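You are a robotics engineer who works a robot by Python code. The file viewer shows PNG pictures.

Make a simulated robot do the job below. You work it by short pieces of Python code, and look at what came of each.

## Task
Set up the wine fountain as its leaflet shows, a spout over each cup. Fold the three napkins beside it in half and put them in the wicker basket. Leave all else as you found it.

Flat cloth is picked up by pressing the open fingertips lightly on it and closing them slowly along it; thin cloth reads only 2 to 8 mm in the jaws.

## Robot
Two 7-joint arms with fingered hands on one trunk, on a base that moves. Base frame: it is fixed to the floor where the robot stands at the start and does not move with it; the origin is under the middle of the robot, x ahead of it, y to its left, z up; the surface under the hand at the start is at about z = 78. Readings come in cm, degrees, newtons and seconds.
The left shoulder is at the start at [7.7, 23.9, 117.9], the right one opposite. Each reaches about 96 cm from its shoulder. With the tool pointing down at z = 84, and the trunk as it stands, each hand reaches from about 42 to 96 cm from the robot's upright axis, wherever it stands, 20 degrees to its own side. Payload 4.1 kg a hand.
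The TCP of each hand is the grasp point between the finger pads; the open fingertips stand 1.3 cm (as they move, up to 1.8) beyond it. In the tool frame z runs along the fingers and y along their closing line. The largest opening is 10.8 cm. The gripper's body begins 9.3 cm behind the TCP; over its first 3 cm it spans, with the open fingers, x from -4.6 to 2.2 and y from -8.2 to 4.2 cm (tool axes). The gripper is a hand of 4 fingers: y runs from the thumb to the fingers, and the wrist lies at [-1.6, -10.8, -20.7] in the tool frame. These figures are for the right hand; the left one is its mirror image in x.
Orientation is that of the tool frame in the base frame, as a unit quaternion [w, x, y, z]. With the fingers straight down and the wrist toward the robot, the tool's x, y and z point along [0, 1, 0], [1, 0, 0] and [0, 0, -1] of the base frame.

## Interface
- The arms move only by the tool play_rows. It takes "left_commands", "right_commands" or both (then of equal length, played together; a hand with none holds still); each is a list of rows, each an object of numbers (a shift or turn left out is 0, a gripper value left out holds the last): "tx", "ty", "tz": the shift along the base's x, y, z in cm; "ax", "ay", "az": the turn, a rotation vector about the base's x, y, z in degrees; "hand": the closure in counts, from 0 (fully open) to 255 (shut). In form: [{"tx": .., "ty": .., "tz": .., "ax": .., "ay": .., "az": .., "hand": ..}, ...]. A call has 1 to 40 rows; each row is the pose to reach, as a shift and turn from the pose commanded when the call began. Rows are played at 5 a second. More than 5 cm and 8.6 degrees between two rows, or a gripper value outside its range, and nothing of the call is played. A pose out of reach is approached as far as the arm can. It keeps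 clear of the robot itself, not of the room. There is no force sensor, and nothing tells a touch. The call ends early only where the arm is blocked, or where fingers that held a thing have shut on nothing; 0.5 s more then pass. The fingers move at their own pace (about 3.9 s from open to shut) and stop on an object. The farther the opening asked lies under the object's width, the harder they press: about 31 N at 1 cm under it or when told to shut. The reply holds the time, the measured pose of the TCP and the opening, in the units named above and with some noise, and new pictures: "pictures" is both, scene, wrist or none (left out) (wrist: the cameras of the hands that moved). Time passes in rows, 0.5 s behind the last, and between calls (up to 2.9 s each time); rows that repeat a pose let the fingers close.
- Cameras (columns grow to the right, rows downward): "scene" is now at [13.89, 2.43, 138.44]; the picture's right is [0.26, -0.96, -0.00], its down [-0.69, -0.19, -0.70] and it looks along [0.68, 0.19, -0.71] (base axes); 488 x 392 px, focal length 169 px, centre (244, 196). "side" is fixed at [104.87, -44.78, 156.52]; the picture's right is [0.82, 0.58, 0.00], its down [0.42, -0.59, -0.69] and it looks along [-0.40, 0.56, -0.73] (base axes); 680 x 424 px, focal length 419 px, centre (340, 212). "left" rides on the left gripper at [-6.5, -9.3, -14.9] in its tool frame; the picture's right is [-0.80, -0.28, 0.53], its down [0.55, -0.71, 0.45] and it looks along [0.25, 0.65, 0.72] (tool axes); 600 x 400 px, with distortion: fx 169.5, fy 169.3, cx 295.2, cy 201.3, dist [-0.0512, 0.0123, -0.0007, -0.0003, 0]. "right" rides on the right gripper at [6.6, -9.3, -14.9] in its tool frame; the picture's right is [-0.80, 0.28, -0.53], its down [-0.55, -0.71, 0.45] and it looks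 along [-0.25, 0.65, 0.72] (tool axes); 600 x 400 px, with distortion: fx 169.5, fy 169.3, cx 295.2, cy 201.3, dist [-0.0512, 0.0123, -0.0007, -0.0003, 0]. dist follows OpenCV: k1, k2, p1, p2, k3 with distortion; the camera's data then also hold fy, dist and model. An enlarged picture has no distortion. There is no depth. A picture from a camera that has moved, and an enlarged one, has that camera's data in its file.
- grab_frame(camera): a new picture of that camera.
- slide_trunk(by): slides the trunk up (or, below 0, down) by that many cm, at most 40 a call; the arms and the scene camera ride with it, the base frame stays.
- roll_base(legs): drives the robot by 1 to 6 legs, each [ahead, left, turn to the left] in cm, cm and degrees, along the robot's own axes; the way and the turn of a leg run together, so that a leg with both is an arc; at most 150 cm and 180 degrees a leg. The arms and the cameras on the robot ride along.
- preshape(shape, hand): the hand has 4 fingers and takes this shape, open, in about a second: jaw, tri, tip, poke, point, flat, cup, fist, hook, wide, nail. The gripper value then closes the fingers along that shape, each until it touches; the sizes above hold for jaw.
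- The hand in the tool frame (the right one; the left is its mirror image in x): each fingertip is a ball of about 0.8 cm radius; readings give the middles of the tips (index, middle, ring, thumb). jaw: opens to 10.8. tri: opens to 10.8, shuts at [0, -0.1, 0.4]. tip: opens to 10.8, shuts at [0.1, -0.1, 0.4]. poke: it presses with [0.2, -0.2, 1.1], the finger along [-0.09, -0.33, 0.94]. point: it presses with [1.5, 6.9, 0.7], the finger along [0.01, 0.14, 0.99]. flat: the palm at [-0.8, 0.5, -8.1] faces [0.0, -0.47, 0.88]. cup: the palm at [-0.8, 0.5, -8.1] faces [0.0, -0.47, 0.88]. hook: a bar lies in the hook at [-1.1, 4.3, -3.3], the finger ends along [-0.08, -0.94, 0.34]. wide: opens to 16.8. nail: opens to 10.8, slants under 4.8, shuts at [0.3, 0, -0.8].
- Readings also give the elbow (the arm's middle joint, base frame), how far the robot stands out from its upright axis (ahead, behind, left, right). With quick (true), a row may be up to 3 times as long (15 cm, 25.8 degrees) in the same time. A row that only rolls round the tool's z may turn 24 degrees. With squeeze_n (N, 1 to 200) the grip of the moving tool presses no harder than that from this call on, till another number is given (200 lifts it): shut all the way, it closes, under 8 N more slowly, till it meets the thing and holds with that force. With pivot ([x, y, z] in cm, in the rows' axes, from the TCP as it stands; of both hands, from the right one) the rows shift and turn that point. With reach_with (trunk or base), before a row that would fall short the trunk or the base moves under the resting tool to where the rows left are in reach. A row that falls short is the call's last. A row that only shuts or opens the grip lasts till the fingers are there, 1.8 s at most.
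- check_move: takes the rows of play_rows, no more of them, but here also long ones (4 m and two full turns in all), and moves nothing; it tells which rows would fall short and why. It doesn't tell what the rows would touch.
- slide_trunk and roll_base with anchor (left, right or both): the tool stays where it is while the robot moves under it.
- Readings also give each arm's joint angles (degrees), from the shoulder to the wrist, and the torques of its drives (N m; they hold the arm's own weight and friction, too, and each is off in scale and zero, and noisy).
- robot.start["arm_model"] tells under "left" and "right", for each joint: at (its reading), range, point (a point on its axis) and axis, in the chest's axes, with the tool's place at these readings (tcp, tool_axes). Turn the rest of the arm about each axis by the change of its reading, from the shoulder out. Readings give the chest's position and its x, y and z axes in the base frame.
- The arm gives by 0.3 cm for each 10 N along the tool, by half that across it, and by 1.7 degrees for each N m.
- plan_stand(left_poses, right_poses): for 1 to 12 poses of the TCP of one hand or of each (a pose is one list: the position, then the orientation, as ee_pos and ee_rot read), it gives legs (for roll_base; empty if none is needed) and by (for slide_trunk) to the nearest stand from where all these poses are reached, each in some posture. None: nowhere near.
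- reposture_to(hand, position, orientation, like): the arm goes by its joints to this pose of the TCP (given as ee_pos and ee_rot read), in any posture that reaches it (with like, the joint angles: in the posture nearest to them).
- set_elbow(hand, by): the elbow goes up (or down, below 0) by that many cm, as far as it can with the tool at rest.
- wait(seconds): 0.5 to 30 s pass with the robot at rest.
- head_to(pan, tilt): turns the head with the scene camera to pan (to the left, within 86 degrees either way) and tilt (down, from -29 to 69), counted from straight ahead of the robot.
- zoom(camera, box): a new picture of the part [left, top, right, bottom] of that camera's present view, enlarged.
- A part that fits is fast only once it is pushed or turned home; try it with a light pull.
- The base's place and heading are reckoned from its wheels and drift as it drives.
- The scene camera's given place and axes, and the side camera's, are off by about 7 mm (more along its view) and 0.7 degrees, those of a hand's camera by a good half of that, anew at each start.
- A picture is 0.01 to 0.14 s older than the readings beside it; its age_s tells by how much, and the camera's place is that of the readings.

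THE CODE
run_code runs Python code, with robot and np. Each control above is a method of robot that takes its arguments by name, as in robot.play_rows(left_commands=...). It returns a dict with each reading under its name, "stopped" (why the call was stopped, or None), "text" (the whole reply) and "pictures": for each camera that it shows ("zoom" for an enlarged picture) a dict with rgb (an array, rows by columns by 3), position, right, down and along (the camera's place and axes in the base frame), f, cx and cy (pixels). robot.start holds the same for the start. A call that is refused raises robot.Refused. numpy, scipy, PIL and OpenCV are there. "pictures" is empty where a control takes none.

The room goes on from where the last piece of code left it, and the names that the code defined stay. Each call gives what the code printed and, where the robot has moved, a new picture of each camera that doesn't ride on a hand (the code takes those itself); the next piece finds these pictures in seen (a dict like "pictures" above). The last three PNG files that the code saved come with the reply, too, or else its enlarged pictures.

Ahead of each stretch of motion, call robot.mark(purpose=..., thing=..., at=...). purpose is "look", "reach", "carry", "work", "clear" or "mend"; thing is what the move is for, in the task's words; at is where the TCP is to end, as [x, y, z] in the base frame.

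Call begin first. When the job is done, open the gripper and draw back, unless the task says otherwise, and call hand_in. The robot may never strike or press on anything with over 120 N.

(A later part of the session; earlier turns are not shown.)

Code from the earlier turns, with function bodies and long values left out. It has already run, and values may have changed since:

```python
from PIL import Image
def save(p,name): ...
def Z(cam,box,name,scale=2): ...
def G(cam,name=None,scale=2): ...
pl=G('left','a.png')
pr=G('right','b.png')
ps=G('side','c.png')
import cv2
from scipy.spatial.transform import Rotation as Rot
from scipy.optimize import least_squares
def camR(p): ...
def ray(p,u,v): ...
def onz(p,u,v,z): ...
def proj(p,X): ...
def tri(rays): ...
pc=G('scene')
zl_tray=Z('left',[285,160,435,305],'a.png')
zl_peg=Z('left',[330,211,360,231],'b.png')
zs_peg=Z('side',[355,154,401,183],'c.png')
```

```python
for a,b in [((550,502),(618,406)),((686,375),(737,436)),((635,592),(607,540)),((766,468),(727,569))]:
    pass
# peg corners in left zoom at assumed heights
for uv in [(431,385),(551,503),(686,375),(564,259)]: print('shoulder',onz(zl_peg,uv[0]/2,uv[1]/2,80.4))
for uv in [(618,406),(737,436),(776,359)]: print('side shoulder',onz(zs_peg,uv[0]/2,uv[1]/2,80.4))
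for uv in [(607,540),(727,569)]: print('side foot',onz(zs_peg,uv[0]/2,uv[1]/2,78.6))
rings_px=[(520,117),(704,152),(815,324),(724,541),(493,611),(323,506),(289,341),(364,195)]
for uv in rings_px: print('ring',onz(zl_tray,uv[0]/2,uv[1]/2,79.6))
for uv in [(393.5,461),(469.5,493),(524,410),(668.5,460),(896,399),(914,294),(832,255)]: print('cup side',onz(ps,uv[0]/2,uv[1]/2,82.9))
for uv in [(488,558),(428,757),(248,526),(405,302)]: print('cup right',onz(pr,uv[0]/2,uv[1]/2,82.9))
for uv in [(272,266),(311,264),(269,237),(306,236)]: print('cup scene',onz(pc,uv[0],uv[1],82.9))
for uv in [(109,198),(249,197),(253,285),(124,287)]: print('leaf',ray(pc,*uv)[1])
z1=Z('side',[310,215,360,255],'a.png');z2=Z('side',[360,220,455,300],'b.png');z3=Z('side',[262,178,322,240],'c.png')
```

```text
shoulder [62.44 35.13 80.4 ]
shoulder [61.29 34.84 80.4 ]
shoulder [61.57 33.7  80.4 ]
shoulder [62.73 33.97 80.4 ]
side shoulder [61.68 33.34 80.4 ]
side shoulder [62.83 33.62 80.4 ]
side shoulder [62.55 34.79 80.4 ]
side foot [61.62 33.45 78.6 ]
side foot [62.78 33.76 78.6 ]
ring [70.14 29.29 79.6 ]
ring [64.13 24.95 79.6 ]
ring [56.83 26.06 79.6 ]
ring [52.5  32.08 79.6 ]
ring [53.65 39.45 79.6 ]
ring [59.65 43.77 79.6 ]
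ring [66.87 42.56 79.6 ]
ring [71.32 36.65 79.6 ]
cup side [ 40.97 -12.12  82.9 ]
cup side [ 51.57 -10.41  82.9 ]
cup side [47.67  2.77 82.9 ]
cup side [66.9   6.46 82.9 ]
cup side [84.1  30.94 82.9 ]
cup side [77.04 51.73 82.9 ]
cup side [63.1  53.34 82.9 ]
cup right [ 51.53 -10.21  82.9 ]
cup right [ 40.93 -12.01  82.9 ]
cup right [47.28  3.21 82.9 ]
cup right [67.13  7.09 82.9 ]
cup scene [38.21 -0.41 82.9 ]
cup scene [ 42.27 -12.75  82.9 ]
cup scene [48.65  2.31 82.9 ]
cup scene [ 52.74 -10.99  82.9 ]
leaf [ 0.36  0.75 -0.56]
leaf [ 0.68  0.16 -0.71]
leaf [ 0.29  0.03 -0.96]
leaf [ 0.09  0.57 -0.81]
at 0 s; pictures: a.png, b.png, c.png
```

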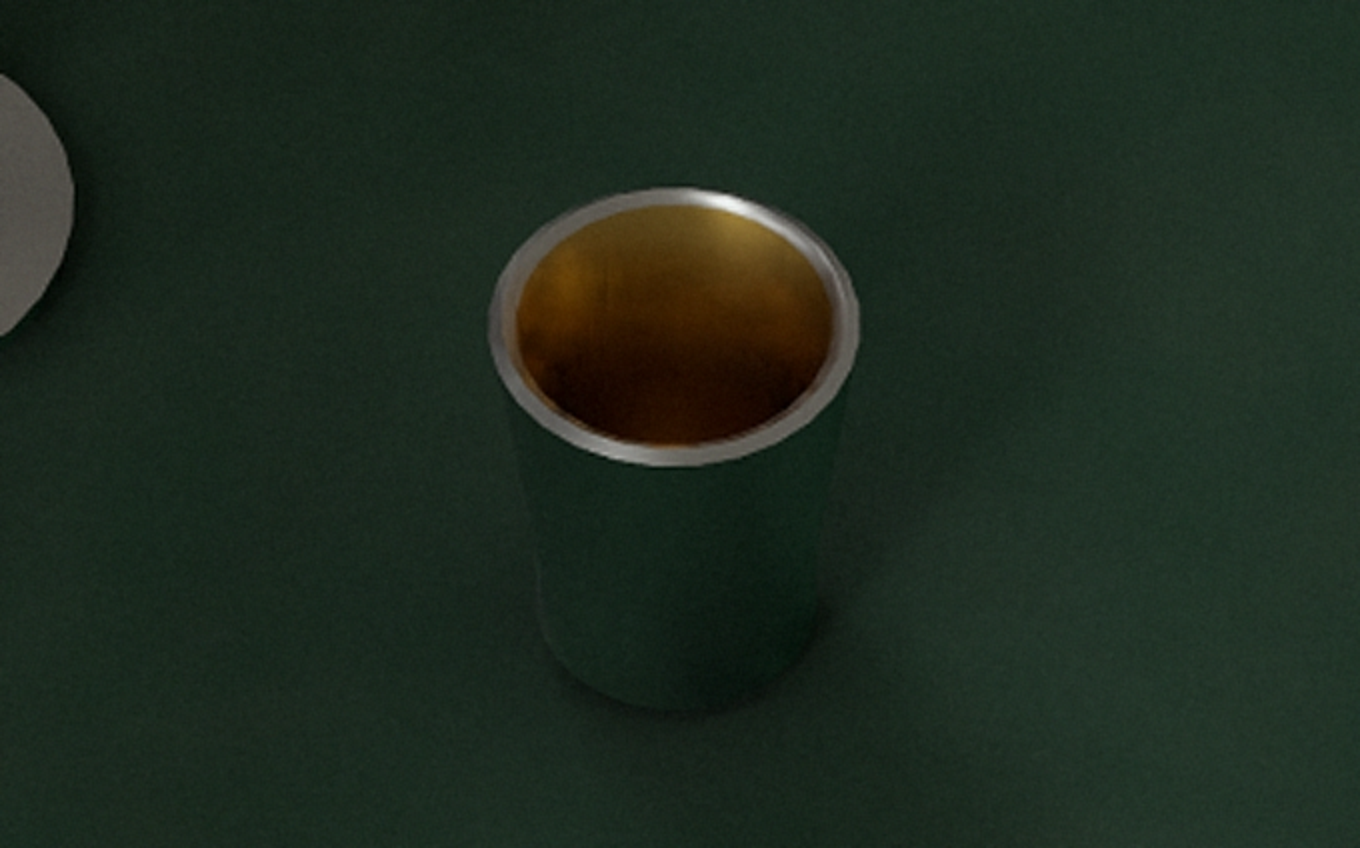

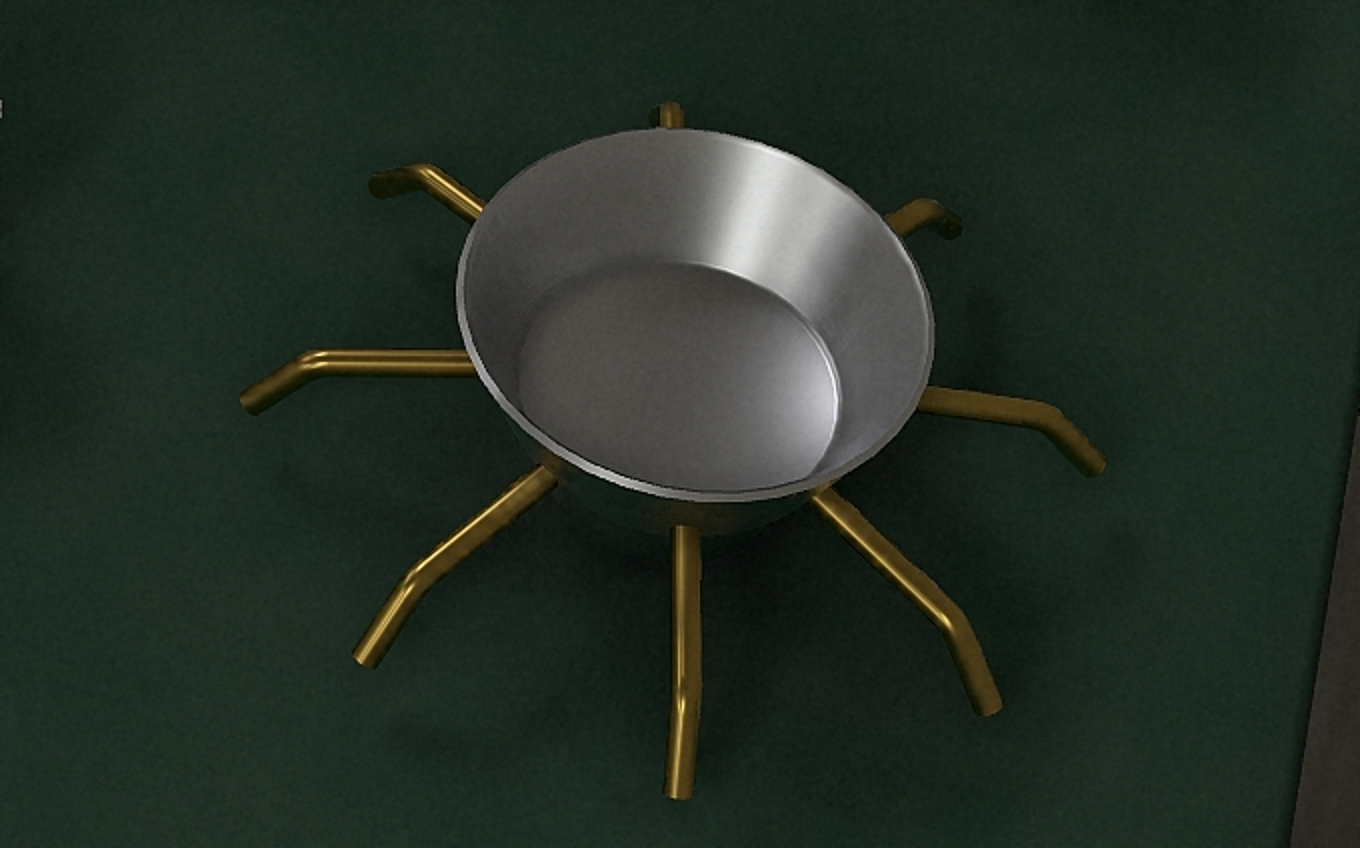

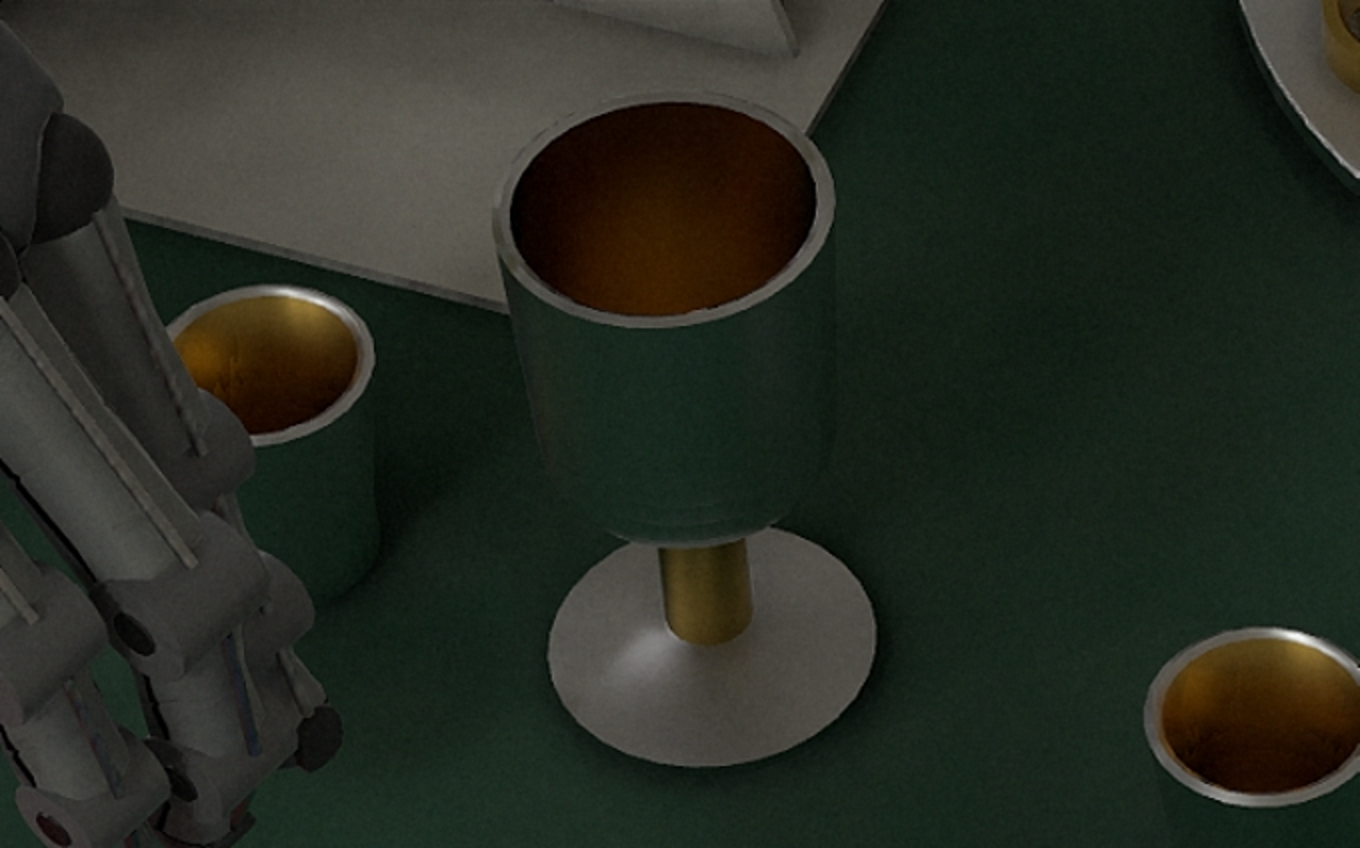

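```python
from scipy.ndimage import map_coordinates, gaussian_filter, gaussian_filter1d
CAL={c:np.zeros(6) for c in ('left','right','side','scene')}
def corr(p,cam=None,d=None):
    cam=cam or p['cam']; d=CAL[cam] if d is None else d
    R=camR(p); q=dict(p); q['position']=np.array(p['position'])+R.T@d[:3]
    R2=(R.T@Rot.from_rotvec(np.radians(d[3:])).as_matrix()).T
    q['right'],q['down'],q['along']=R2; return q
def GG(cam):
    p=robot.grab_frame(camera=cam)['pictures'][cam]; p['cam']=cam; return p
def ZA(cam,X,rad,base=None,maxz=6.0):
    base=base or GG(cam); b=corr(base); H,W=base['rgb'].shape[:2]
    pts=np.array(X,float)+rad*np.array([[1,0,0],[-1,0,0],[0,1,0],[0,-1,0],[0,0,.5],[0,0,-.5],[.7,.7,0],[-.7,.7,0],[.7,-.7,0],[-.7,-.7,0]])
    if ((np.array(X)-b['position'])@b['along'])<1: return None
    uv=proj(b,pts); lo,hi=uv.min(0),uv.max(0); c=(lo+hi)/2; 
    w=max(hi[0]-lo[0],(hi[1]-lo[1])*W/H,W/maxz); h=w*H/W
    if not(0<c[0]<W and 0<c[1]<H): return None
    w=min(w,W);h=min(h,H)
    l=np.clip(c[0]-w/2,0,W-w);t=np.clip(c[1]-h/2,0,H-h)
    p=robot.zoom(camera=cam,box=[int(l),int(t),int(min(W,l+w+1)),int(min(H,t+h+1))])['pictures']['zoom']; p['cam']=cam; return p
def chan(p,kind):
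    a=gaussian_filter(p['rgb'].astype(float),(0.8,0.8,0)); s=a.sum(2)+15
    if kind=='notgreen': return -(a[...,1]-a[...,0])/s*3+a[...,0]/150
    if kind=='gold': return (a[...,0]-a[...,2])/s*3
    if kind=='red': return a[...,0]/100
    if kind=='blue': return a[...,2]/100
def edges(p,c,r,kind,sign,w=0.5,angs=None,thr=0.1):
    # sign=+1: channel is high inside the circle
    q=corr(p); ch=chan(p,kind); out=[]
    angs=np.arange(0,360,6) if angs is None else angs
    rs=np.linspace(r-w,r+w,81)
    for a in np.radians(angs):
        P=np.array(c)+np.outer(rs,[np.cos(a),np.sin(a),0]); uv=proj(q,P)
        if uv.min()<2 or uv[:,0].max()>ch.shape[1]-3 or uv[:,1].max()>ch.shape[0]-3: continue
        pr_=map_coordinates(ch,[uv[:,1]-.5,uv[:,0]-.5],order=1)
        L=np.linalg.norm(uv[-1]-uv[0]); sg=max(1,80/L*1.0)
        g=-sign*gaussian_filter1d(pr_,sg,order=1,mode='nearest'); i=int(np.argmax(g))
        if i<2 or i>78 or g[i]*sg*3.2<thr: continue
        dd=0.5*(g[i-1]-g[i+1])/(g[i-1]-2*g[i]+g[i+1]-1e-12)
        out.append(uv[i]+(uv[i+1]-uv[i])*dd)
    return np.array(out).reshape(-1,2)
def bp(q,uv,z):
    d=np.c_[(uv[:,0]-q['cx'])/q['f'],(uv[:,1]-q['cy'])/q['f'],np.ones(len(uv))]@camR(q)
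    o=q['position']; return o+d*((z-o[2])/d[:,2])[:,None]
def fitc(P,r=None):
    c0=P[:,:2].mean(0)
    if r is None:
        f=lambda x:np.linalg.norm(P[:,:2]-x[:2],axis=1)-x[2]; x0=[*c0,np.linalg.norm(P[:,:2]-c0,axis=1).mean()]
    else:
        f=lambda x:np.linalg.norm(P[:,:2]-x[:2],axis=1)-r; x0=c0
    s=least_squares(f,x0,loss='soft_l1',f_scale=0.05); s=least_squares(f,s.x,loss='cauchy',f_scale=0.03); return s.x,np.abs(s.fun)
def measure(p,c,r,kind='notgreen',w=0.7,fixr=False,angs=None):
    c=np.array(c,float)
    for ww in (w,w*0.6,0.25):
        e=edges(p,c,r,kind,1,ww,angs)
        if len(e)<10: return None
        x,res=fitc(bp(corr(p),e,c[2]),r if fixr else None); c[:2]=x[:2]
        if not fixr: r=x[2]
    return c,r,e[res<0.06],np.median(res)
def montage(ims,name,cols=4,w=340):
    T=[]
    for im in ims:
        T.append(cv2.resize(im,(w,int(w*2/3)),interpolation=cv2.INTER_AREA))
    while len(T)%cols: T.append(np.zeros_like(T[0]))
    save(np.vstack([np.hstack(T[i:i+cols]) for i in range(0,len(T),cols)]),name)
def bright(im,g=0.7): return (255*(im/255.)**g).astype(np.uint8)
def draw(p,e,col=(255,0,255)):
    im=bright(p['rgb']).copy()
    for u,v in e: cv2.circle(im,(int(u),int(v)),2,col,-1)
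    return im
CUP={'A':[67,6.8],'B':[47.4,3.1],'C':[51.5,-10.3],'D':[40.95,-12.05],'E':[37.1,0.3],'F':[84,31.3],'G':[77,52],'H':[63.1,53.6]}
base={c:GG(c) for c in CAL}
OBS=[];ims=[]
vis={'left':'AF','right':'ABCDF','side':'ACDFGH','scene':'ABCDEF'}
for cam in vis:
    for k in vis[cam]:
        c=np.array([*CUP[k],82.9]); 
        if cam=='scene': c+= [1.2,-0.7,0]
        p=ZA(cam,c,3.2,base[cam])
        m=measure(p,c,2.15,w=1.0,fixr=True)
        if m is None: print(cam,k,'none'); continue
        m2=measure(p,m[0],2.15,w=.4) or m
        print(cam,k,m2[0],round(m2[1],2),len(m2[2]),round(m2[3],3)); ims.append(draw(p,m2[2]))
        OBS.append(('cup'+k,p,m2[2]))
montage(ims,'a.png')
```

```text
left A [66.48  6.95 82.9 ] 2.03 58 0.01
left F [83.54 31.68 82.9 ] 2.03 55 0.014
right A [67.18  6.95 82.9 ] 2.07 60 0.01
right B [47.38  3.11 82.9 ] 2.07 59 0.003
right C [ 51.64 -10.3   82.9 ] 2.09 58 0.003
right D [ 40.98 -12.14  82.9 ] 2.09 44 0.005
right F [84.12 32.1  82.9 ] 1.98 34 0.044
side A [67.05  6.44 82.9 ] 2.04 59 0.01
side C [ 51.61 -10.44  82.9 ] 2.03 56 0.012
side D [ 41.09 -12.2   82.9 ] 2.04 57 0.01
side F [84.09 31.21 82.9 ] 2.03 60 0.009
side G [77.18 51.79 82.9 ] 2.04 59 0.006
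side H [63.25 53.67 82.9 ] 2.02 42 0.018
scene A [67.89  5.86 82.9 ] 2.07 60 0.006
scene B [48.33  2.27 82.9 ] 2.06 60 0.011
scene C [ 52.36 -10.98  82.9 ] 2.06 60 0.011
scene D [ 41.88 -12.67  82.9 ] 2.06 60 0.012
scene E [37.66 -0.28 82.9 ] 2.07 56 0.012
scene F [85.04 30.59 82.9 ] 2.05 59 0.01
at 0 s; pictures: a.png
```

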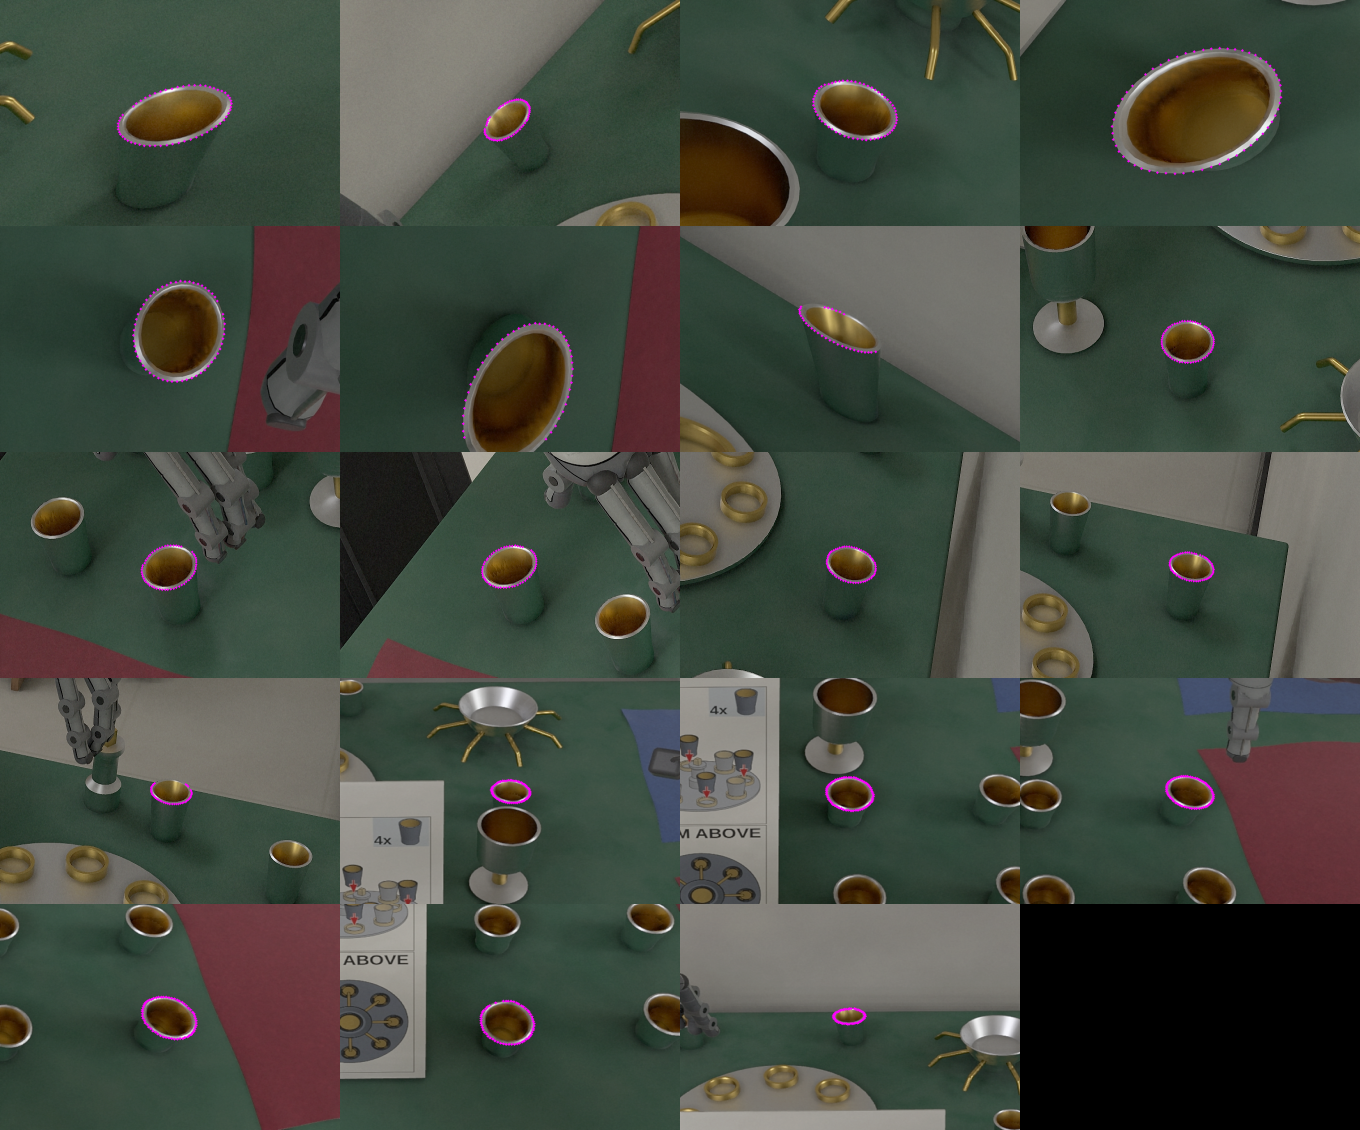

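```python
OBS=[o for o in OBS if not(o[0]=='cupF' and o[1]['cam']=='right')]
ims=[]
def ringobs(p,c,ro=2.2,ri=1.8,zt=79.6,zb=78.6,w=0.5):
    q=corr(p); c=np.array([c[0],c[1],zt]); 
    a0=np.degrees(np.arctan2(*(c[:2]-q['position'][:2])[::-1]))
    far=a0+np.arange(-75,76,6); near=far+180
    for ww in (w,0.25):
        e1=edges(p,c,ro,'gold',1,ww,far); e2=edges(p,c,ri,'gold',-1,min(ww,0.3),near[5:-5])
        if len(e1)<8: return None
        P1=bp(q,e1,zt);P2=bp(q,e2,zt) if len(e2) else np.zeros((0,3))
        f=lambda x:np.r_[np.linalg.norm(P1[:,:2]-x,axis=1)-ro,np.linalg.norm(P2[:,:2]-x,axis=1)-ri]
        s=least_squares(f,c[:2],loss='soft_l1',f_scale=.05); c[:2]=s.x
    e3=edges(p,[c[0],c[1],zb],ro,'gold',1,0.35,near[3:-3])
    return c,e1,e2,e3
TR=np.array([61.9,34.35]); 
def ringc(k,T=None,th=13.7,R=9.65):
    T=TR if T is None else T; a=np.radians(th+45*k); return T+R*np.array([np.cos(a),np.sin(a)])
RO=[]
off={'left':[0,0],'side':[0.3,-0.35],'right':[0.5,0.4],'scene':[1.1,-1.1]}
for cam,ks in dict(left=range(8),side=range(8),right=[5,6,7],scene=[0,1,7]).items():
    for k in ks:
        c=np.r_[ringc(k)+off[cam],79.6]; p=ZA(cam,c,3.2,base[cam])
        m=ringobs(p,c)
        if m is None: print(cam,k,None); continue
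        print(cam,k,m[0],[len(e) for e in m[1:]])
        ims.append(draw(p,np.vstack(m[1:])))
        RO.append((k,p,m[1:]))
montage(ims,'a.png')
ims=[]
for nm,c,r,cams in [('bowl',[83.7,11.5,83.2],4.5,['left','right','side','scene']),('gob',[55.4,5.8,89.1],2.8,['right','side','scene']),('gobf',[55.4,5.8,78.2],2.8,['left','right','side','scene']),('tray',[61.9,34.35,78.6],12.8,['left','side'])]:
    for cam in cams:
        cc=np.array(c)+([1,-.9,0] if cam=='scene' else 0); p=ZA(cam,cc,r*1.3,base[cam]); m=measure(p,cc,r,w=1.0)
        if m is None: continue
        print(nm,cam,m[0],round(m[1],2),len(m[2]),round(m[3],3)); ims.append(draw(p,m[2])); OBS.append((nm,p,m[2]))
montage(ims,'b.png')
```

```text
left 0 [71.45 36.71 79.6 ] [26, 16, 20]
left 1 [67.06 42.73 79.6 ] [26, 16, 20]
left 2 [59.73 43.9  79.6 ] [26, 16, 20]
left 3 [53.71 39.51 79.6 ] [26, 16, 20]
left 4 [52.55 32.12 79.6 ] [26, 16, 20]
left 5 [56.94 26.09 79.6 ] [26, 16, 20]
left 6 [64.29 24.95 79.6 ] [26, 16, 20]
left 7 [70.28 29.35 79.6 ] [26, 16, 20]
side 0 [71.49 36.4  79.6 ] [26, 16, 20]
side 1 [67.09 42.35 79.6 ] [26, 16, 20]
side 2 [59.76 43.51 79.6 ] [26, 16, 20]
side 3 [53.75 39.12 79.6 ] [26, 16, 20]
side 4 [52.67 31.8  79.6 ] [26, 16, 20]
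side 5 [57.08 25.84 79.6 ] [26, 16, 20]
side 6 [64.42 24.72 79.6 ] [26, 16, 20]
side 7 [70.38 29.1  79.6 ] [26, 16, 20]
right 5 [57.24 26.52 79.6 ] [14, 16, 16]
right 6 [64.7  25.44 79.6 ] [26, 16, 20]
right 7 [70.73 29.91 79.6 ] [26, 16, 15]
scene 0 [72.89 35.72 79.6 ] [26, 16, 20]
scene 1 [68.52 41.73 79.6 ] [26, 16, 20]
scene 7 [71.74 28.42 79.6 ] [26, 16, 20]
bowl left [83.67 11.34 83.2 ] 5.0 58 0.013
bowl right [84.73 11.93 83.2 ] 5.1 50 0.018
bowl side [83.86 11.28 83.2 ] 4.98 55 0.017
bowl scene [85.2  10.44 83.2 ] 5.05 54 0.014
gob right [55.66  5.88 89.1 ] 2.98 57 0.005
gob side [55.53  5.44 89.1 ] 2.71 31 0.046
gob scene [56.61  4.74 89.1 ] 2.94 60 0.007
gobf left [54.99  5.65 78.2 ] 3.0 52 0.006
gobf right [55.51  5.68 78.2 ] 3.05 38 0.004
gobf side [55.39  5.33 78.2 ] 3.01 52 0.007
gobf scene [56.44  4.74 78.2 ] 3.05 48 0.007
tray left [61.97 34.43 78.6 ] 13.08 59 0.011
tray side [62.07 34.1  78.6 ] 12.98 56 0.026
at 0 s; pictures: a.png, b.png
```

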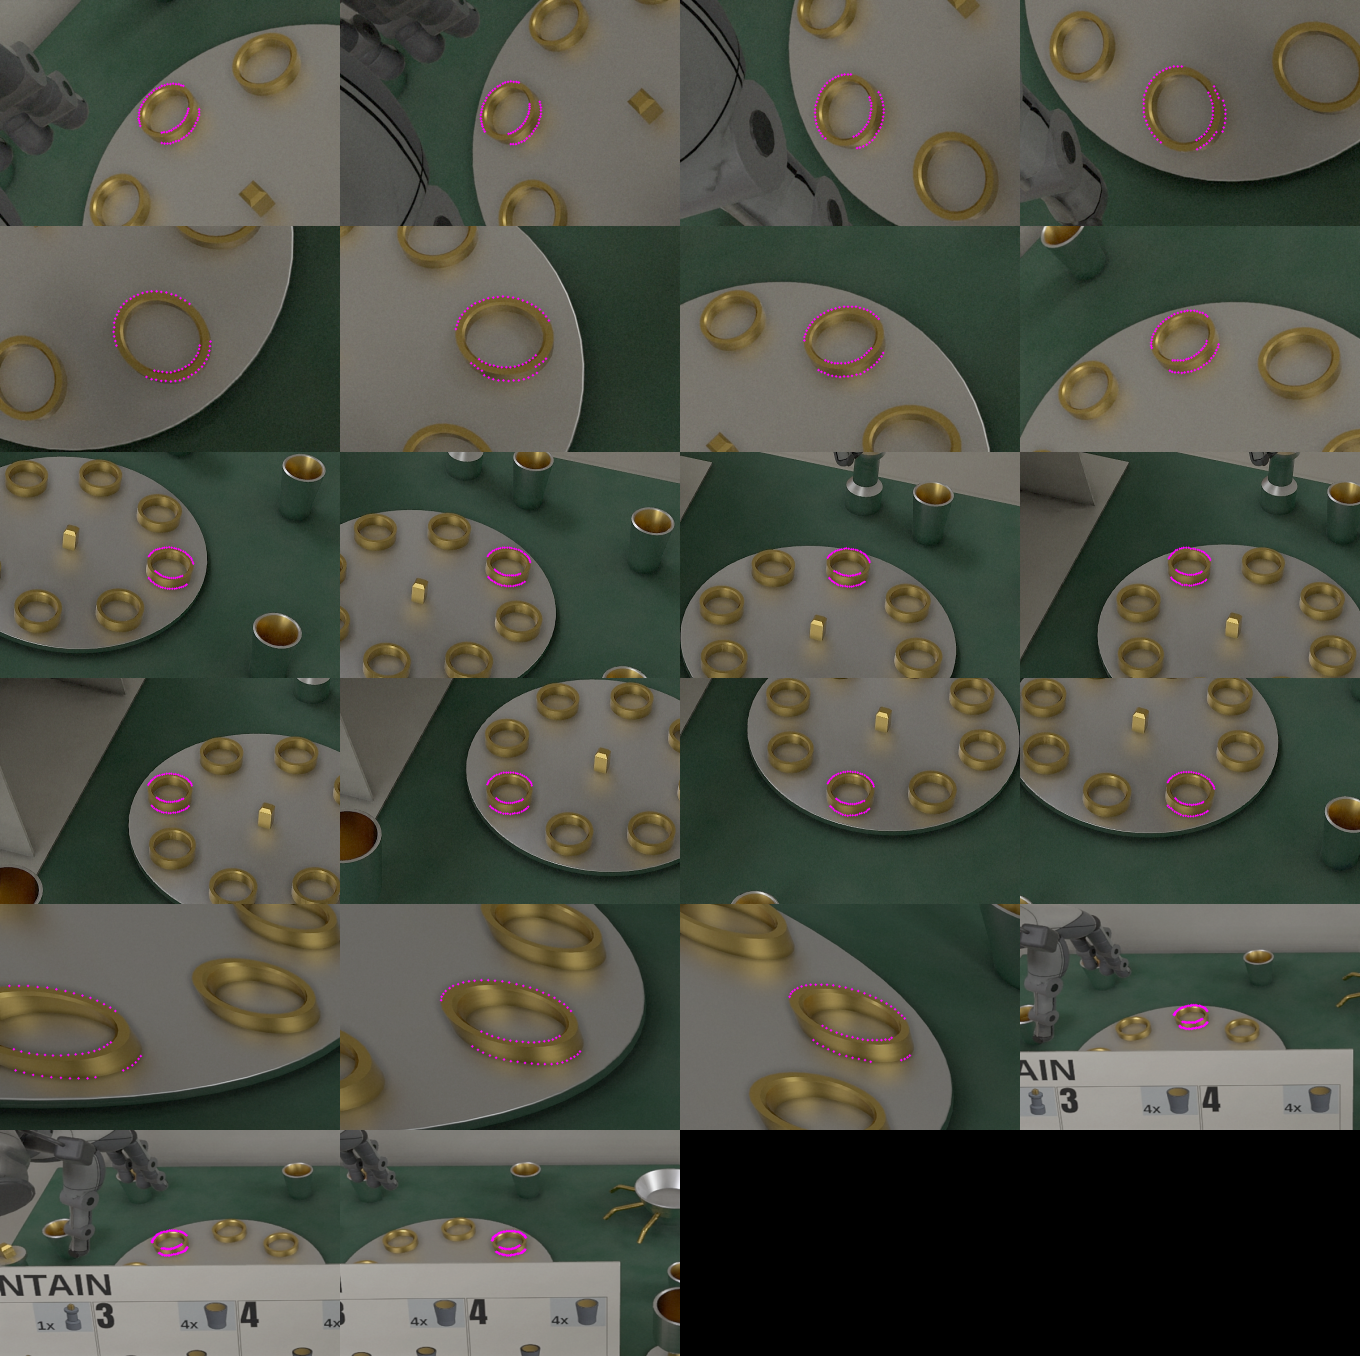

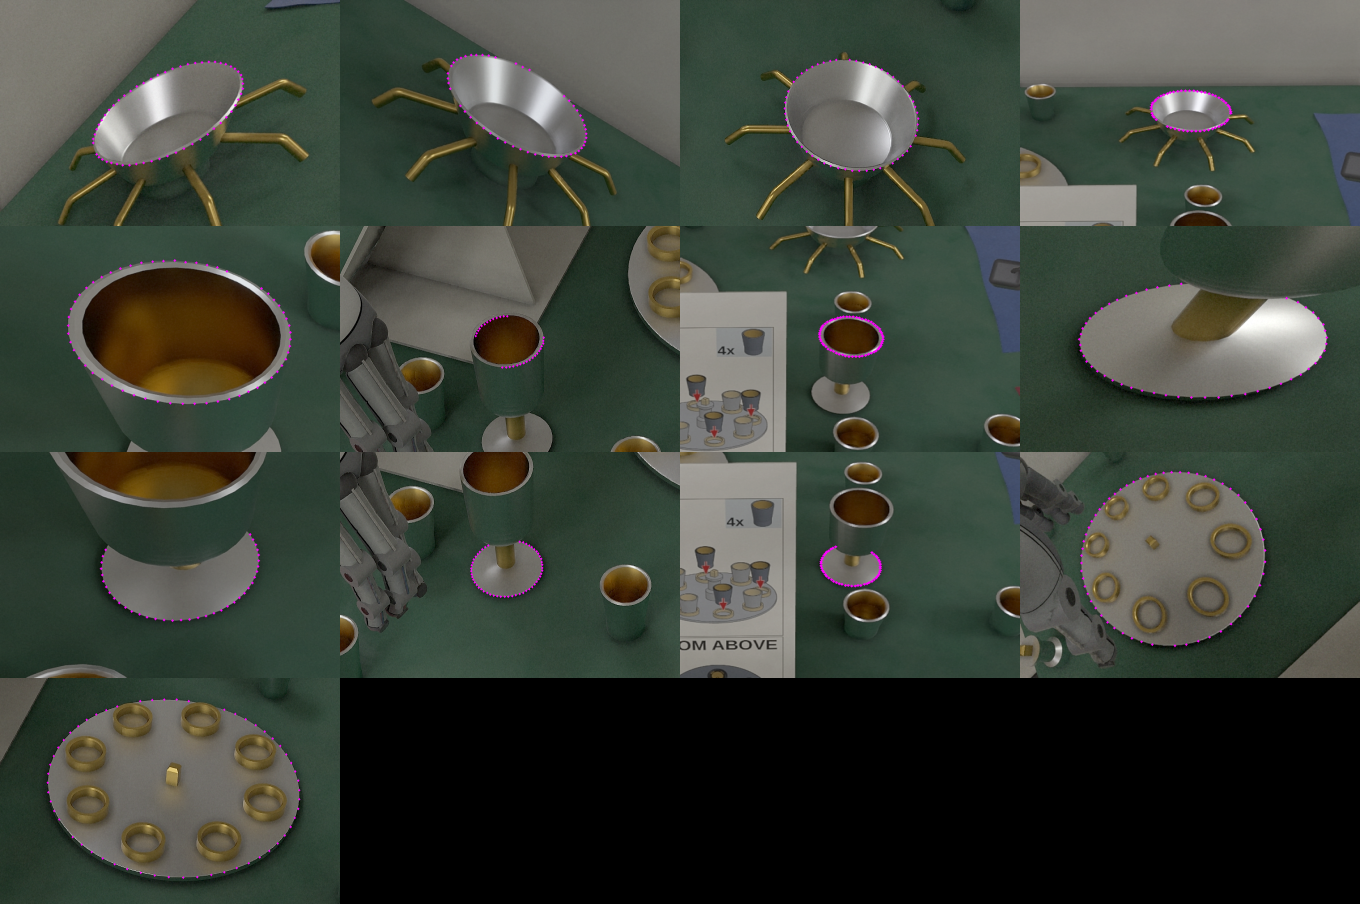

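```python
OBS=[o for o in OBS if not(o[0]=='gob' and o[1]['cam']=='side')]
PAR=dict(cupz=82.9,cupr=2.05,Tx=62.0,Ty=34.4,th=13.7,R=9.7,ro=2.2,ri=1.8,zt=79.6,zb=78.6,trayr=13.0,trayz=78.6,
 bowlx=83.9,bowly=11.5,bowlz=83.3,bowlr=5.0,gobx=55.5,goby=5.7,gobz=89.1,gobr=2.95,gobfz=78.2,gobfr=3.0)
for k,v in CUP.items(): PAR['cup'+k+'x'],PAR['cup'+k+'y']=v
PTS=[]  # (name, picture, uv) point observations
def circ(nm,P):
    if nm.startswith('cup'): return P[nm+'x'],P[nm+'y'],P['cupz'],P['cupr']
    if nm=='tray': return P['Tx'],P['Ty'],P['trayz'],P['trayr']
    if nm=='gobf': return P['gobx'],P['goby'],P['gobfz'],P['gobfr']
    if nm.startswith('col'): return P['colx'],P['coly'],P[nm+'z'],P[nm+'r']
    return P[nm+'x'],P[nm+'y'],P[nm+'z'],P[nm+'r']
def cres(q,e,x,y,z,r):
    if len(e)==0: return np.zeros(0)
    X=bp(q,e,z); d=X[:,:2]-[x,y]; n=np.linalg.norm(d,axis=1); Y=np.c_[[x,y]+d/n[:,None]*r,np.full(len(e),z)]
    v=X-q['position']; L=np.linalg.norm(v,axis=1); v/=L[:,None]
    t=np.c_[-d[:,1],d[:,0],0*n]/n[:,None]; nn=np.cross(v,t); nn/=np.linalg.norm(nn,axis=1)[:,None]
    return np.abs(((X-Y)*nn).sum(1))*np.sign(n-r)/np.sqrt(len(e)/6)
EXTRA=[]
def bundle(verbose=True):
    keys=list(PAR); cams=list(CAL)
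    sig={'left':(.3,.3),'right':(.3,.3),'side':(.6,.6),'scene':(.6,.6)}
    def unpack(x): return dict(zip(keys,x[:len(keys)])),{c:x[len(keys)+6*i:len(keys)+6*i+6] for i,c in enumerate(cams)}
    def f(x,det=False):
        P,C=unpack(x); out=[];lab=[]
        for nm,p,e in OBS:
            q=corr(p,d=C[p['cam']]); out.append(cres(q,e,*circ(nm,P))/0.03); lab.append((nm,p['cam']))
        for k,p,(e1,e2,e3) in RO:
            q=corr(p,d=C[p['cam']]); c=ringc(k,np.array([P['Tx'],P['Ty']]),P['th'],P['R'])
            out.append(np.r_[cres(q,e1,*c,P['zt'],P['ro']),cres(q,e2,*c,P['zt'],P['ri']),cres(q,e3,*c,P['zb'],P['ro'])]/0.06); lab.append((k,p['cam']))
        for g in EXTRA: out.append(g(P,C)); lab.append(('extra',''))
        for c in cams: out.append(np.r_[C[c][:3]/sig[c][0],C[c][3:]/sig[c][1]])
        out.append(np.array([(P[k]-PAR[k])/10 for k in keys]))
        if det: return list(zip(lab,out))
        return np.concatenate(out)
    x0=np.r_[[PAR[k] for k in keys],np.concatenate([CAL[c] for c in cams])]
    s=least_squares(f,x0,loss='soft_l1',f_scale=2)
    P,C=unpack(s.x); sd=np.sqrt(np.diag(np.linalg.inv(s.jac.T@s.jac)))
    det=f(s.x,True)
    PAR.update(P); CAL.update(C)
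    if verbose:
        print(', '.join(f'{k} {P[k]:.2f}±{sd[i]:.2f}' for i,k in enumerate(keys)))
        for i,c in enumerate(cams): print(c,C[c],sd[len(keys)+6*i:][:6])
        print([(l,round(float(np.sqrt((r**2).sum()/6)),1)) for l,r in det])
bundle()
```

```text
cupz 83.30±0.29, cupr 2.04±0.01, Tx 62.21±0.23, Ty 34.15±0.27, th 13.93±0.19, R 9.60±0.06, ro 2.10±0.02, ri 1.80±0.02, zt 80.34±0.30, zb 79.32±0.30, trayr 12.90±0.08, trayz 79.30±0.30, bowlx 83.79±0.28, bowly 11.46±0.24, bowlz 83.91±0.29, bowlr 4.97±0.03, gobx 55.49±0.21, goby 5.63±0.20, gobz 89.75±0.26, gobr 2.89±0.02, gobfz 78.76±0.31, gobfr 2.99±0.02, cupAx 66.97±0.23, cupAy 6.84±0.21, cupBx 47.53±0.20, cupBy 3.14±0.20, cupCx 51.62±0.21, cupCy -10.00±0.22, cupDx 41.19±0.22, cupDy -11.75±0.23, cupEx 36.94±0.22, cupEy 0.52±0.21, cupFx 83.95±0.29, cupFy 31.59±0.28, cupGx 77.07±0.30, cupGy 52.16±0.35, cupHx 63.20±0.27, cupHy 54.00±0.35
left [ 0.11 -0.34 -0.04  0.18 -0.34 -0.41] [0.22 0.25 0.21 0.12 0.1  0.14]
right [-0.09 -0.06  0.18 -0.06 -0.06  0.36] [0.21 0.21 0.21 0.11 0.1  0.14]
side [-0.22 -0.64  0.32 -0.06  0.22 -0.11] [0.33 0.27 0.49 0.05 0.14 0.14]
scene [-0.64  0.35 -0.34  0.1  -0.37 -0.22] [0.25 0.23 0.31 0.06 0.14 0.14]
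[(('cupA', 'left'), 0.4), (('cupF', 'left'), 0.5), (('cupA', 'right'), 0.5), (('cupB', 'right'), 0.3), (('cupC', 'right'), 0.2), (('cupD', 'right'), 0.2), (('cupA', 'side'), 0.5), (('cupC', 'side'), 0.7), (('cupD', 'side'), 0.6), (('cupF', 'side'), 0.5), (('cupG', 'side'), 0.3), (('cupH', 'side'), 0.4), (('cupA', 'scene'), 0.8), (('cupB', 'scene'), 0.7), (('cupC', 'scene'), 0.5), (('cupD', 'scene'), 0.6), (('cupE', 'scene'), 0.7), (('cupF', 'scene'), 0.5), (('bowl', 'left'), 0.6), (('bowl', 'right'), 0.4), (('bowl', 'side'), 0.8), (('bowl', 'scene'), 0.9), (('gob', 'right'), 0.5), (('gob', 'scene'), 0.7), (('gobf', 'left'), 0.5), (('gobf', 'right'), 0.3), (('gobf', 'side'), 0.2), (('gobf', 'scene'), 0.9), (('tray', 'left'), 0.9), (('tray', 'side'), 0.6), ((0, 'left'), 0.4), ((1, 'left'), 0.7), ((2, 'left'), 0.7), ((3, 'left'), 2.2), ((4, 'left'), 1.2), ((5, 'left'), 2.0), ((6, 'left'), 0.6), ((7, 'left'), 0.4), ((0, 'side'), 0.4), ((1, 'side'), 0.5), ((2, 'side'), 0.7), ((3, 'side'), 0.8), ((4, 'side'), 0.3), ((5, 'side'), 0.4), ((6, 'side'), 0.5), ((7, 'side'), 0.5), ((5, 'right'), 0.3), ((6, 'right'), 0.5), ((7, 'right'), 0.4), ((0, 'scene'), 0.8), ((1, 'scene'), 0.8), ((7, 'scene'), 0.7)]
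at 0 s; pictures: none, as the robot has not moved
```

```python
def ZZ(cam,box,name=None,scale=2,g=0.75):
    p=robot.zoom(camera=cam,box=box)['pictures']['zoom']; p['cam']=cam
    if name: show(p,name,scale,g)
    return p
def show(p,name,scale=2,g=0.75):
    im=Image.fromarray(bright(p['rgb'],g)); im.resize((int(im.width*scale),int(im.height*scale)),Image.BICUBIC).save(name)
zl1=ZZ('side',[140,10,440,220],'a.png'); zl2=ZZ('scene',[100,170,270,300],'b.png'); zc=ZZ('side',[370,95,425,135],'c.png')
```

```text
at 0 s; pictures: a.png, b.png, c.png
```

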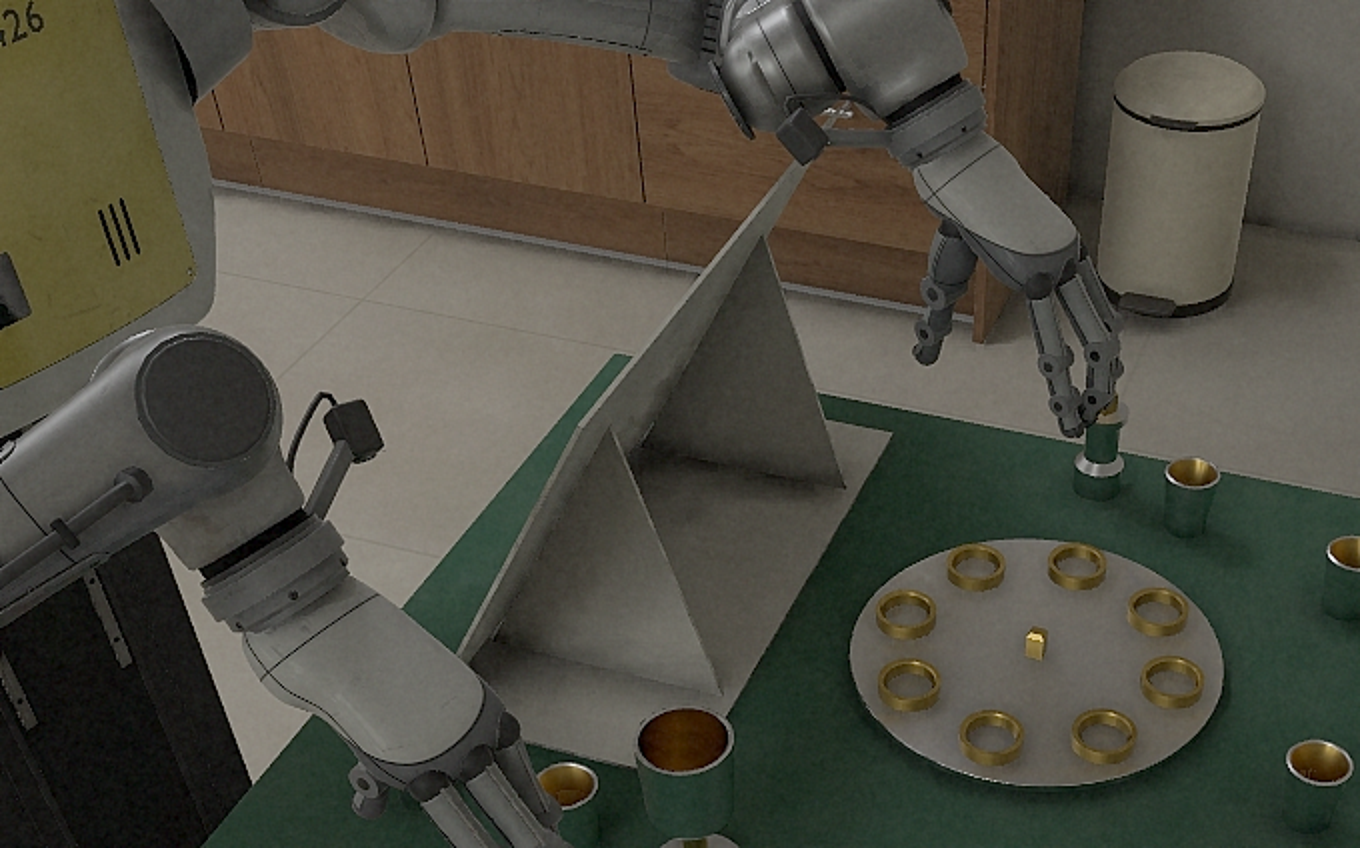

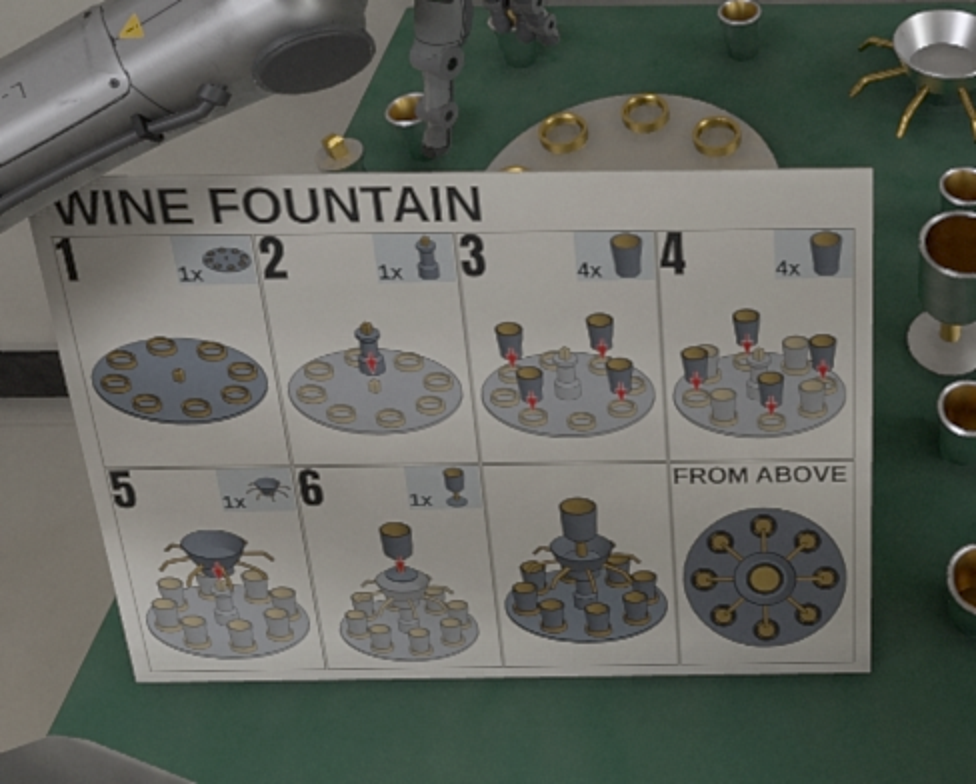

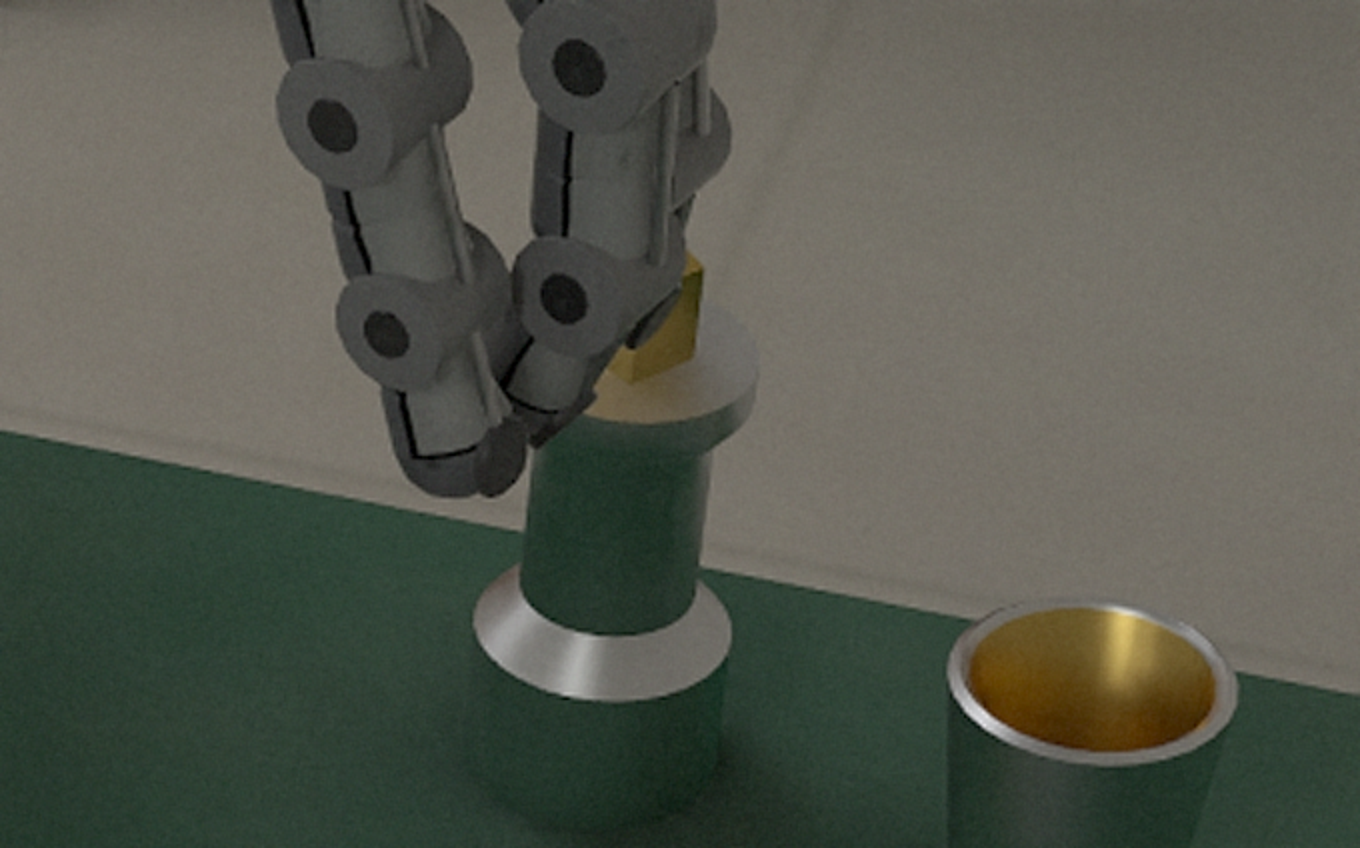

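```python
def R2(p,u,v,s=2): return ray(corr(p),u/s,v/s)
def O2(p,u,v,z,s=2): return onz(corr(p),u/s,v/s,z)
print('top right',tri([R2(zl1,581,425),R2(zl2,872,168)]))
print('bottom right',O2(zl2,871,672,78.7),'bottom left',O2(zl2,136,682,78.7))
X=tri([R2(zl1,581,425),R2(zl2,872,168)])[0]
print('top left',O2(zl1,800,160,X[2]),O2(zl2,25,180,X[2]))
print('base far left',O2(zl1,892,433,78.6),'base far right',O2(dict(pr,cam='right'),178,444,78.6))
S=dict(ps,cam='side')
for uv in [(548,197),(979,280),(890,846),(2,846)]: print('table',O2(S,*uv,78.4))
C0=dict(pc,cam='scene')
for uv in [(447,166),(160,313),(487,310),(171,168)]: print('table',O2(C0,*uv,78.4,1))
for uv in [(309,226),(372,222),(419,294),(333,297),(385,221),(451,224),(430,293),(295,175),(305,214),(366,215)]: print('napk',O2(C0,*uv,78.5,1))
zcl=ZZ('left',[235,281,295,321],'a.png'); zcs=ZZ('scene',[145,182,177,208],'b.png')
```

```text
top right (array([ 46.19,  10.  , 104.64]), array([0.04, 0.04]))
bottom right [31.9   5.67 78.7 ] bottom left [20.06 45.81 78.7 ]
top left [ 37.06  41.63 104.64] [ 34.26  49.4  104.64]
base far left [38.24 51.   78.6 ] base far right [50.13 11.16 78.6 ]
table [12.43 46.73 78.4 ]
table [81.79 67.55 78.4 ]
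table [106.04 -14.56  78.4 ]
table [ 43.09 -59.19  78.4 ]
table [128.38 -92.12  78.4 ]
table [16.79 29.95 78.4 ]
table [ 43.97 -63.78  78.4 ]
table [81.63 67.83 78.4 ]
napk [ 60.7  -12.24  78.5 ]
napk [ 70.2  -38.44  78.5 ]
napk [ 43.39 -46.01  78.5 ]
napk [ 35.12 -19.76  78.5 ]
napk [ 72.32 -44.    78.5 ]
napk [ 78.16 -70.66  78.5 ]
napk [ 44.66 -49.48  78.5 ]
napk [94.6  -4.19 78.5 ]
napk [ 66.94 -10.43  78.5 ]
napk [ 73.73 -36.78  78.5 ]
at 0 s; pictures: a.png, b.png
```

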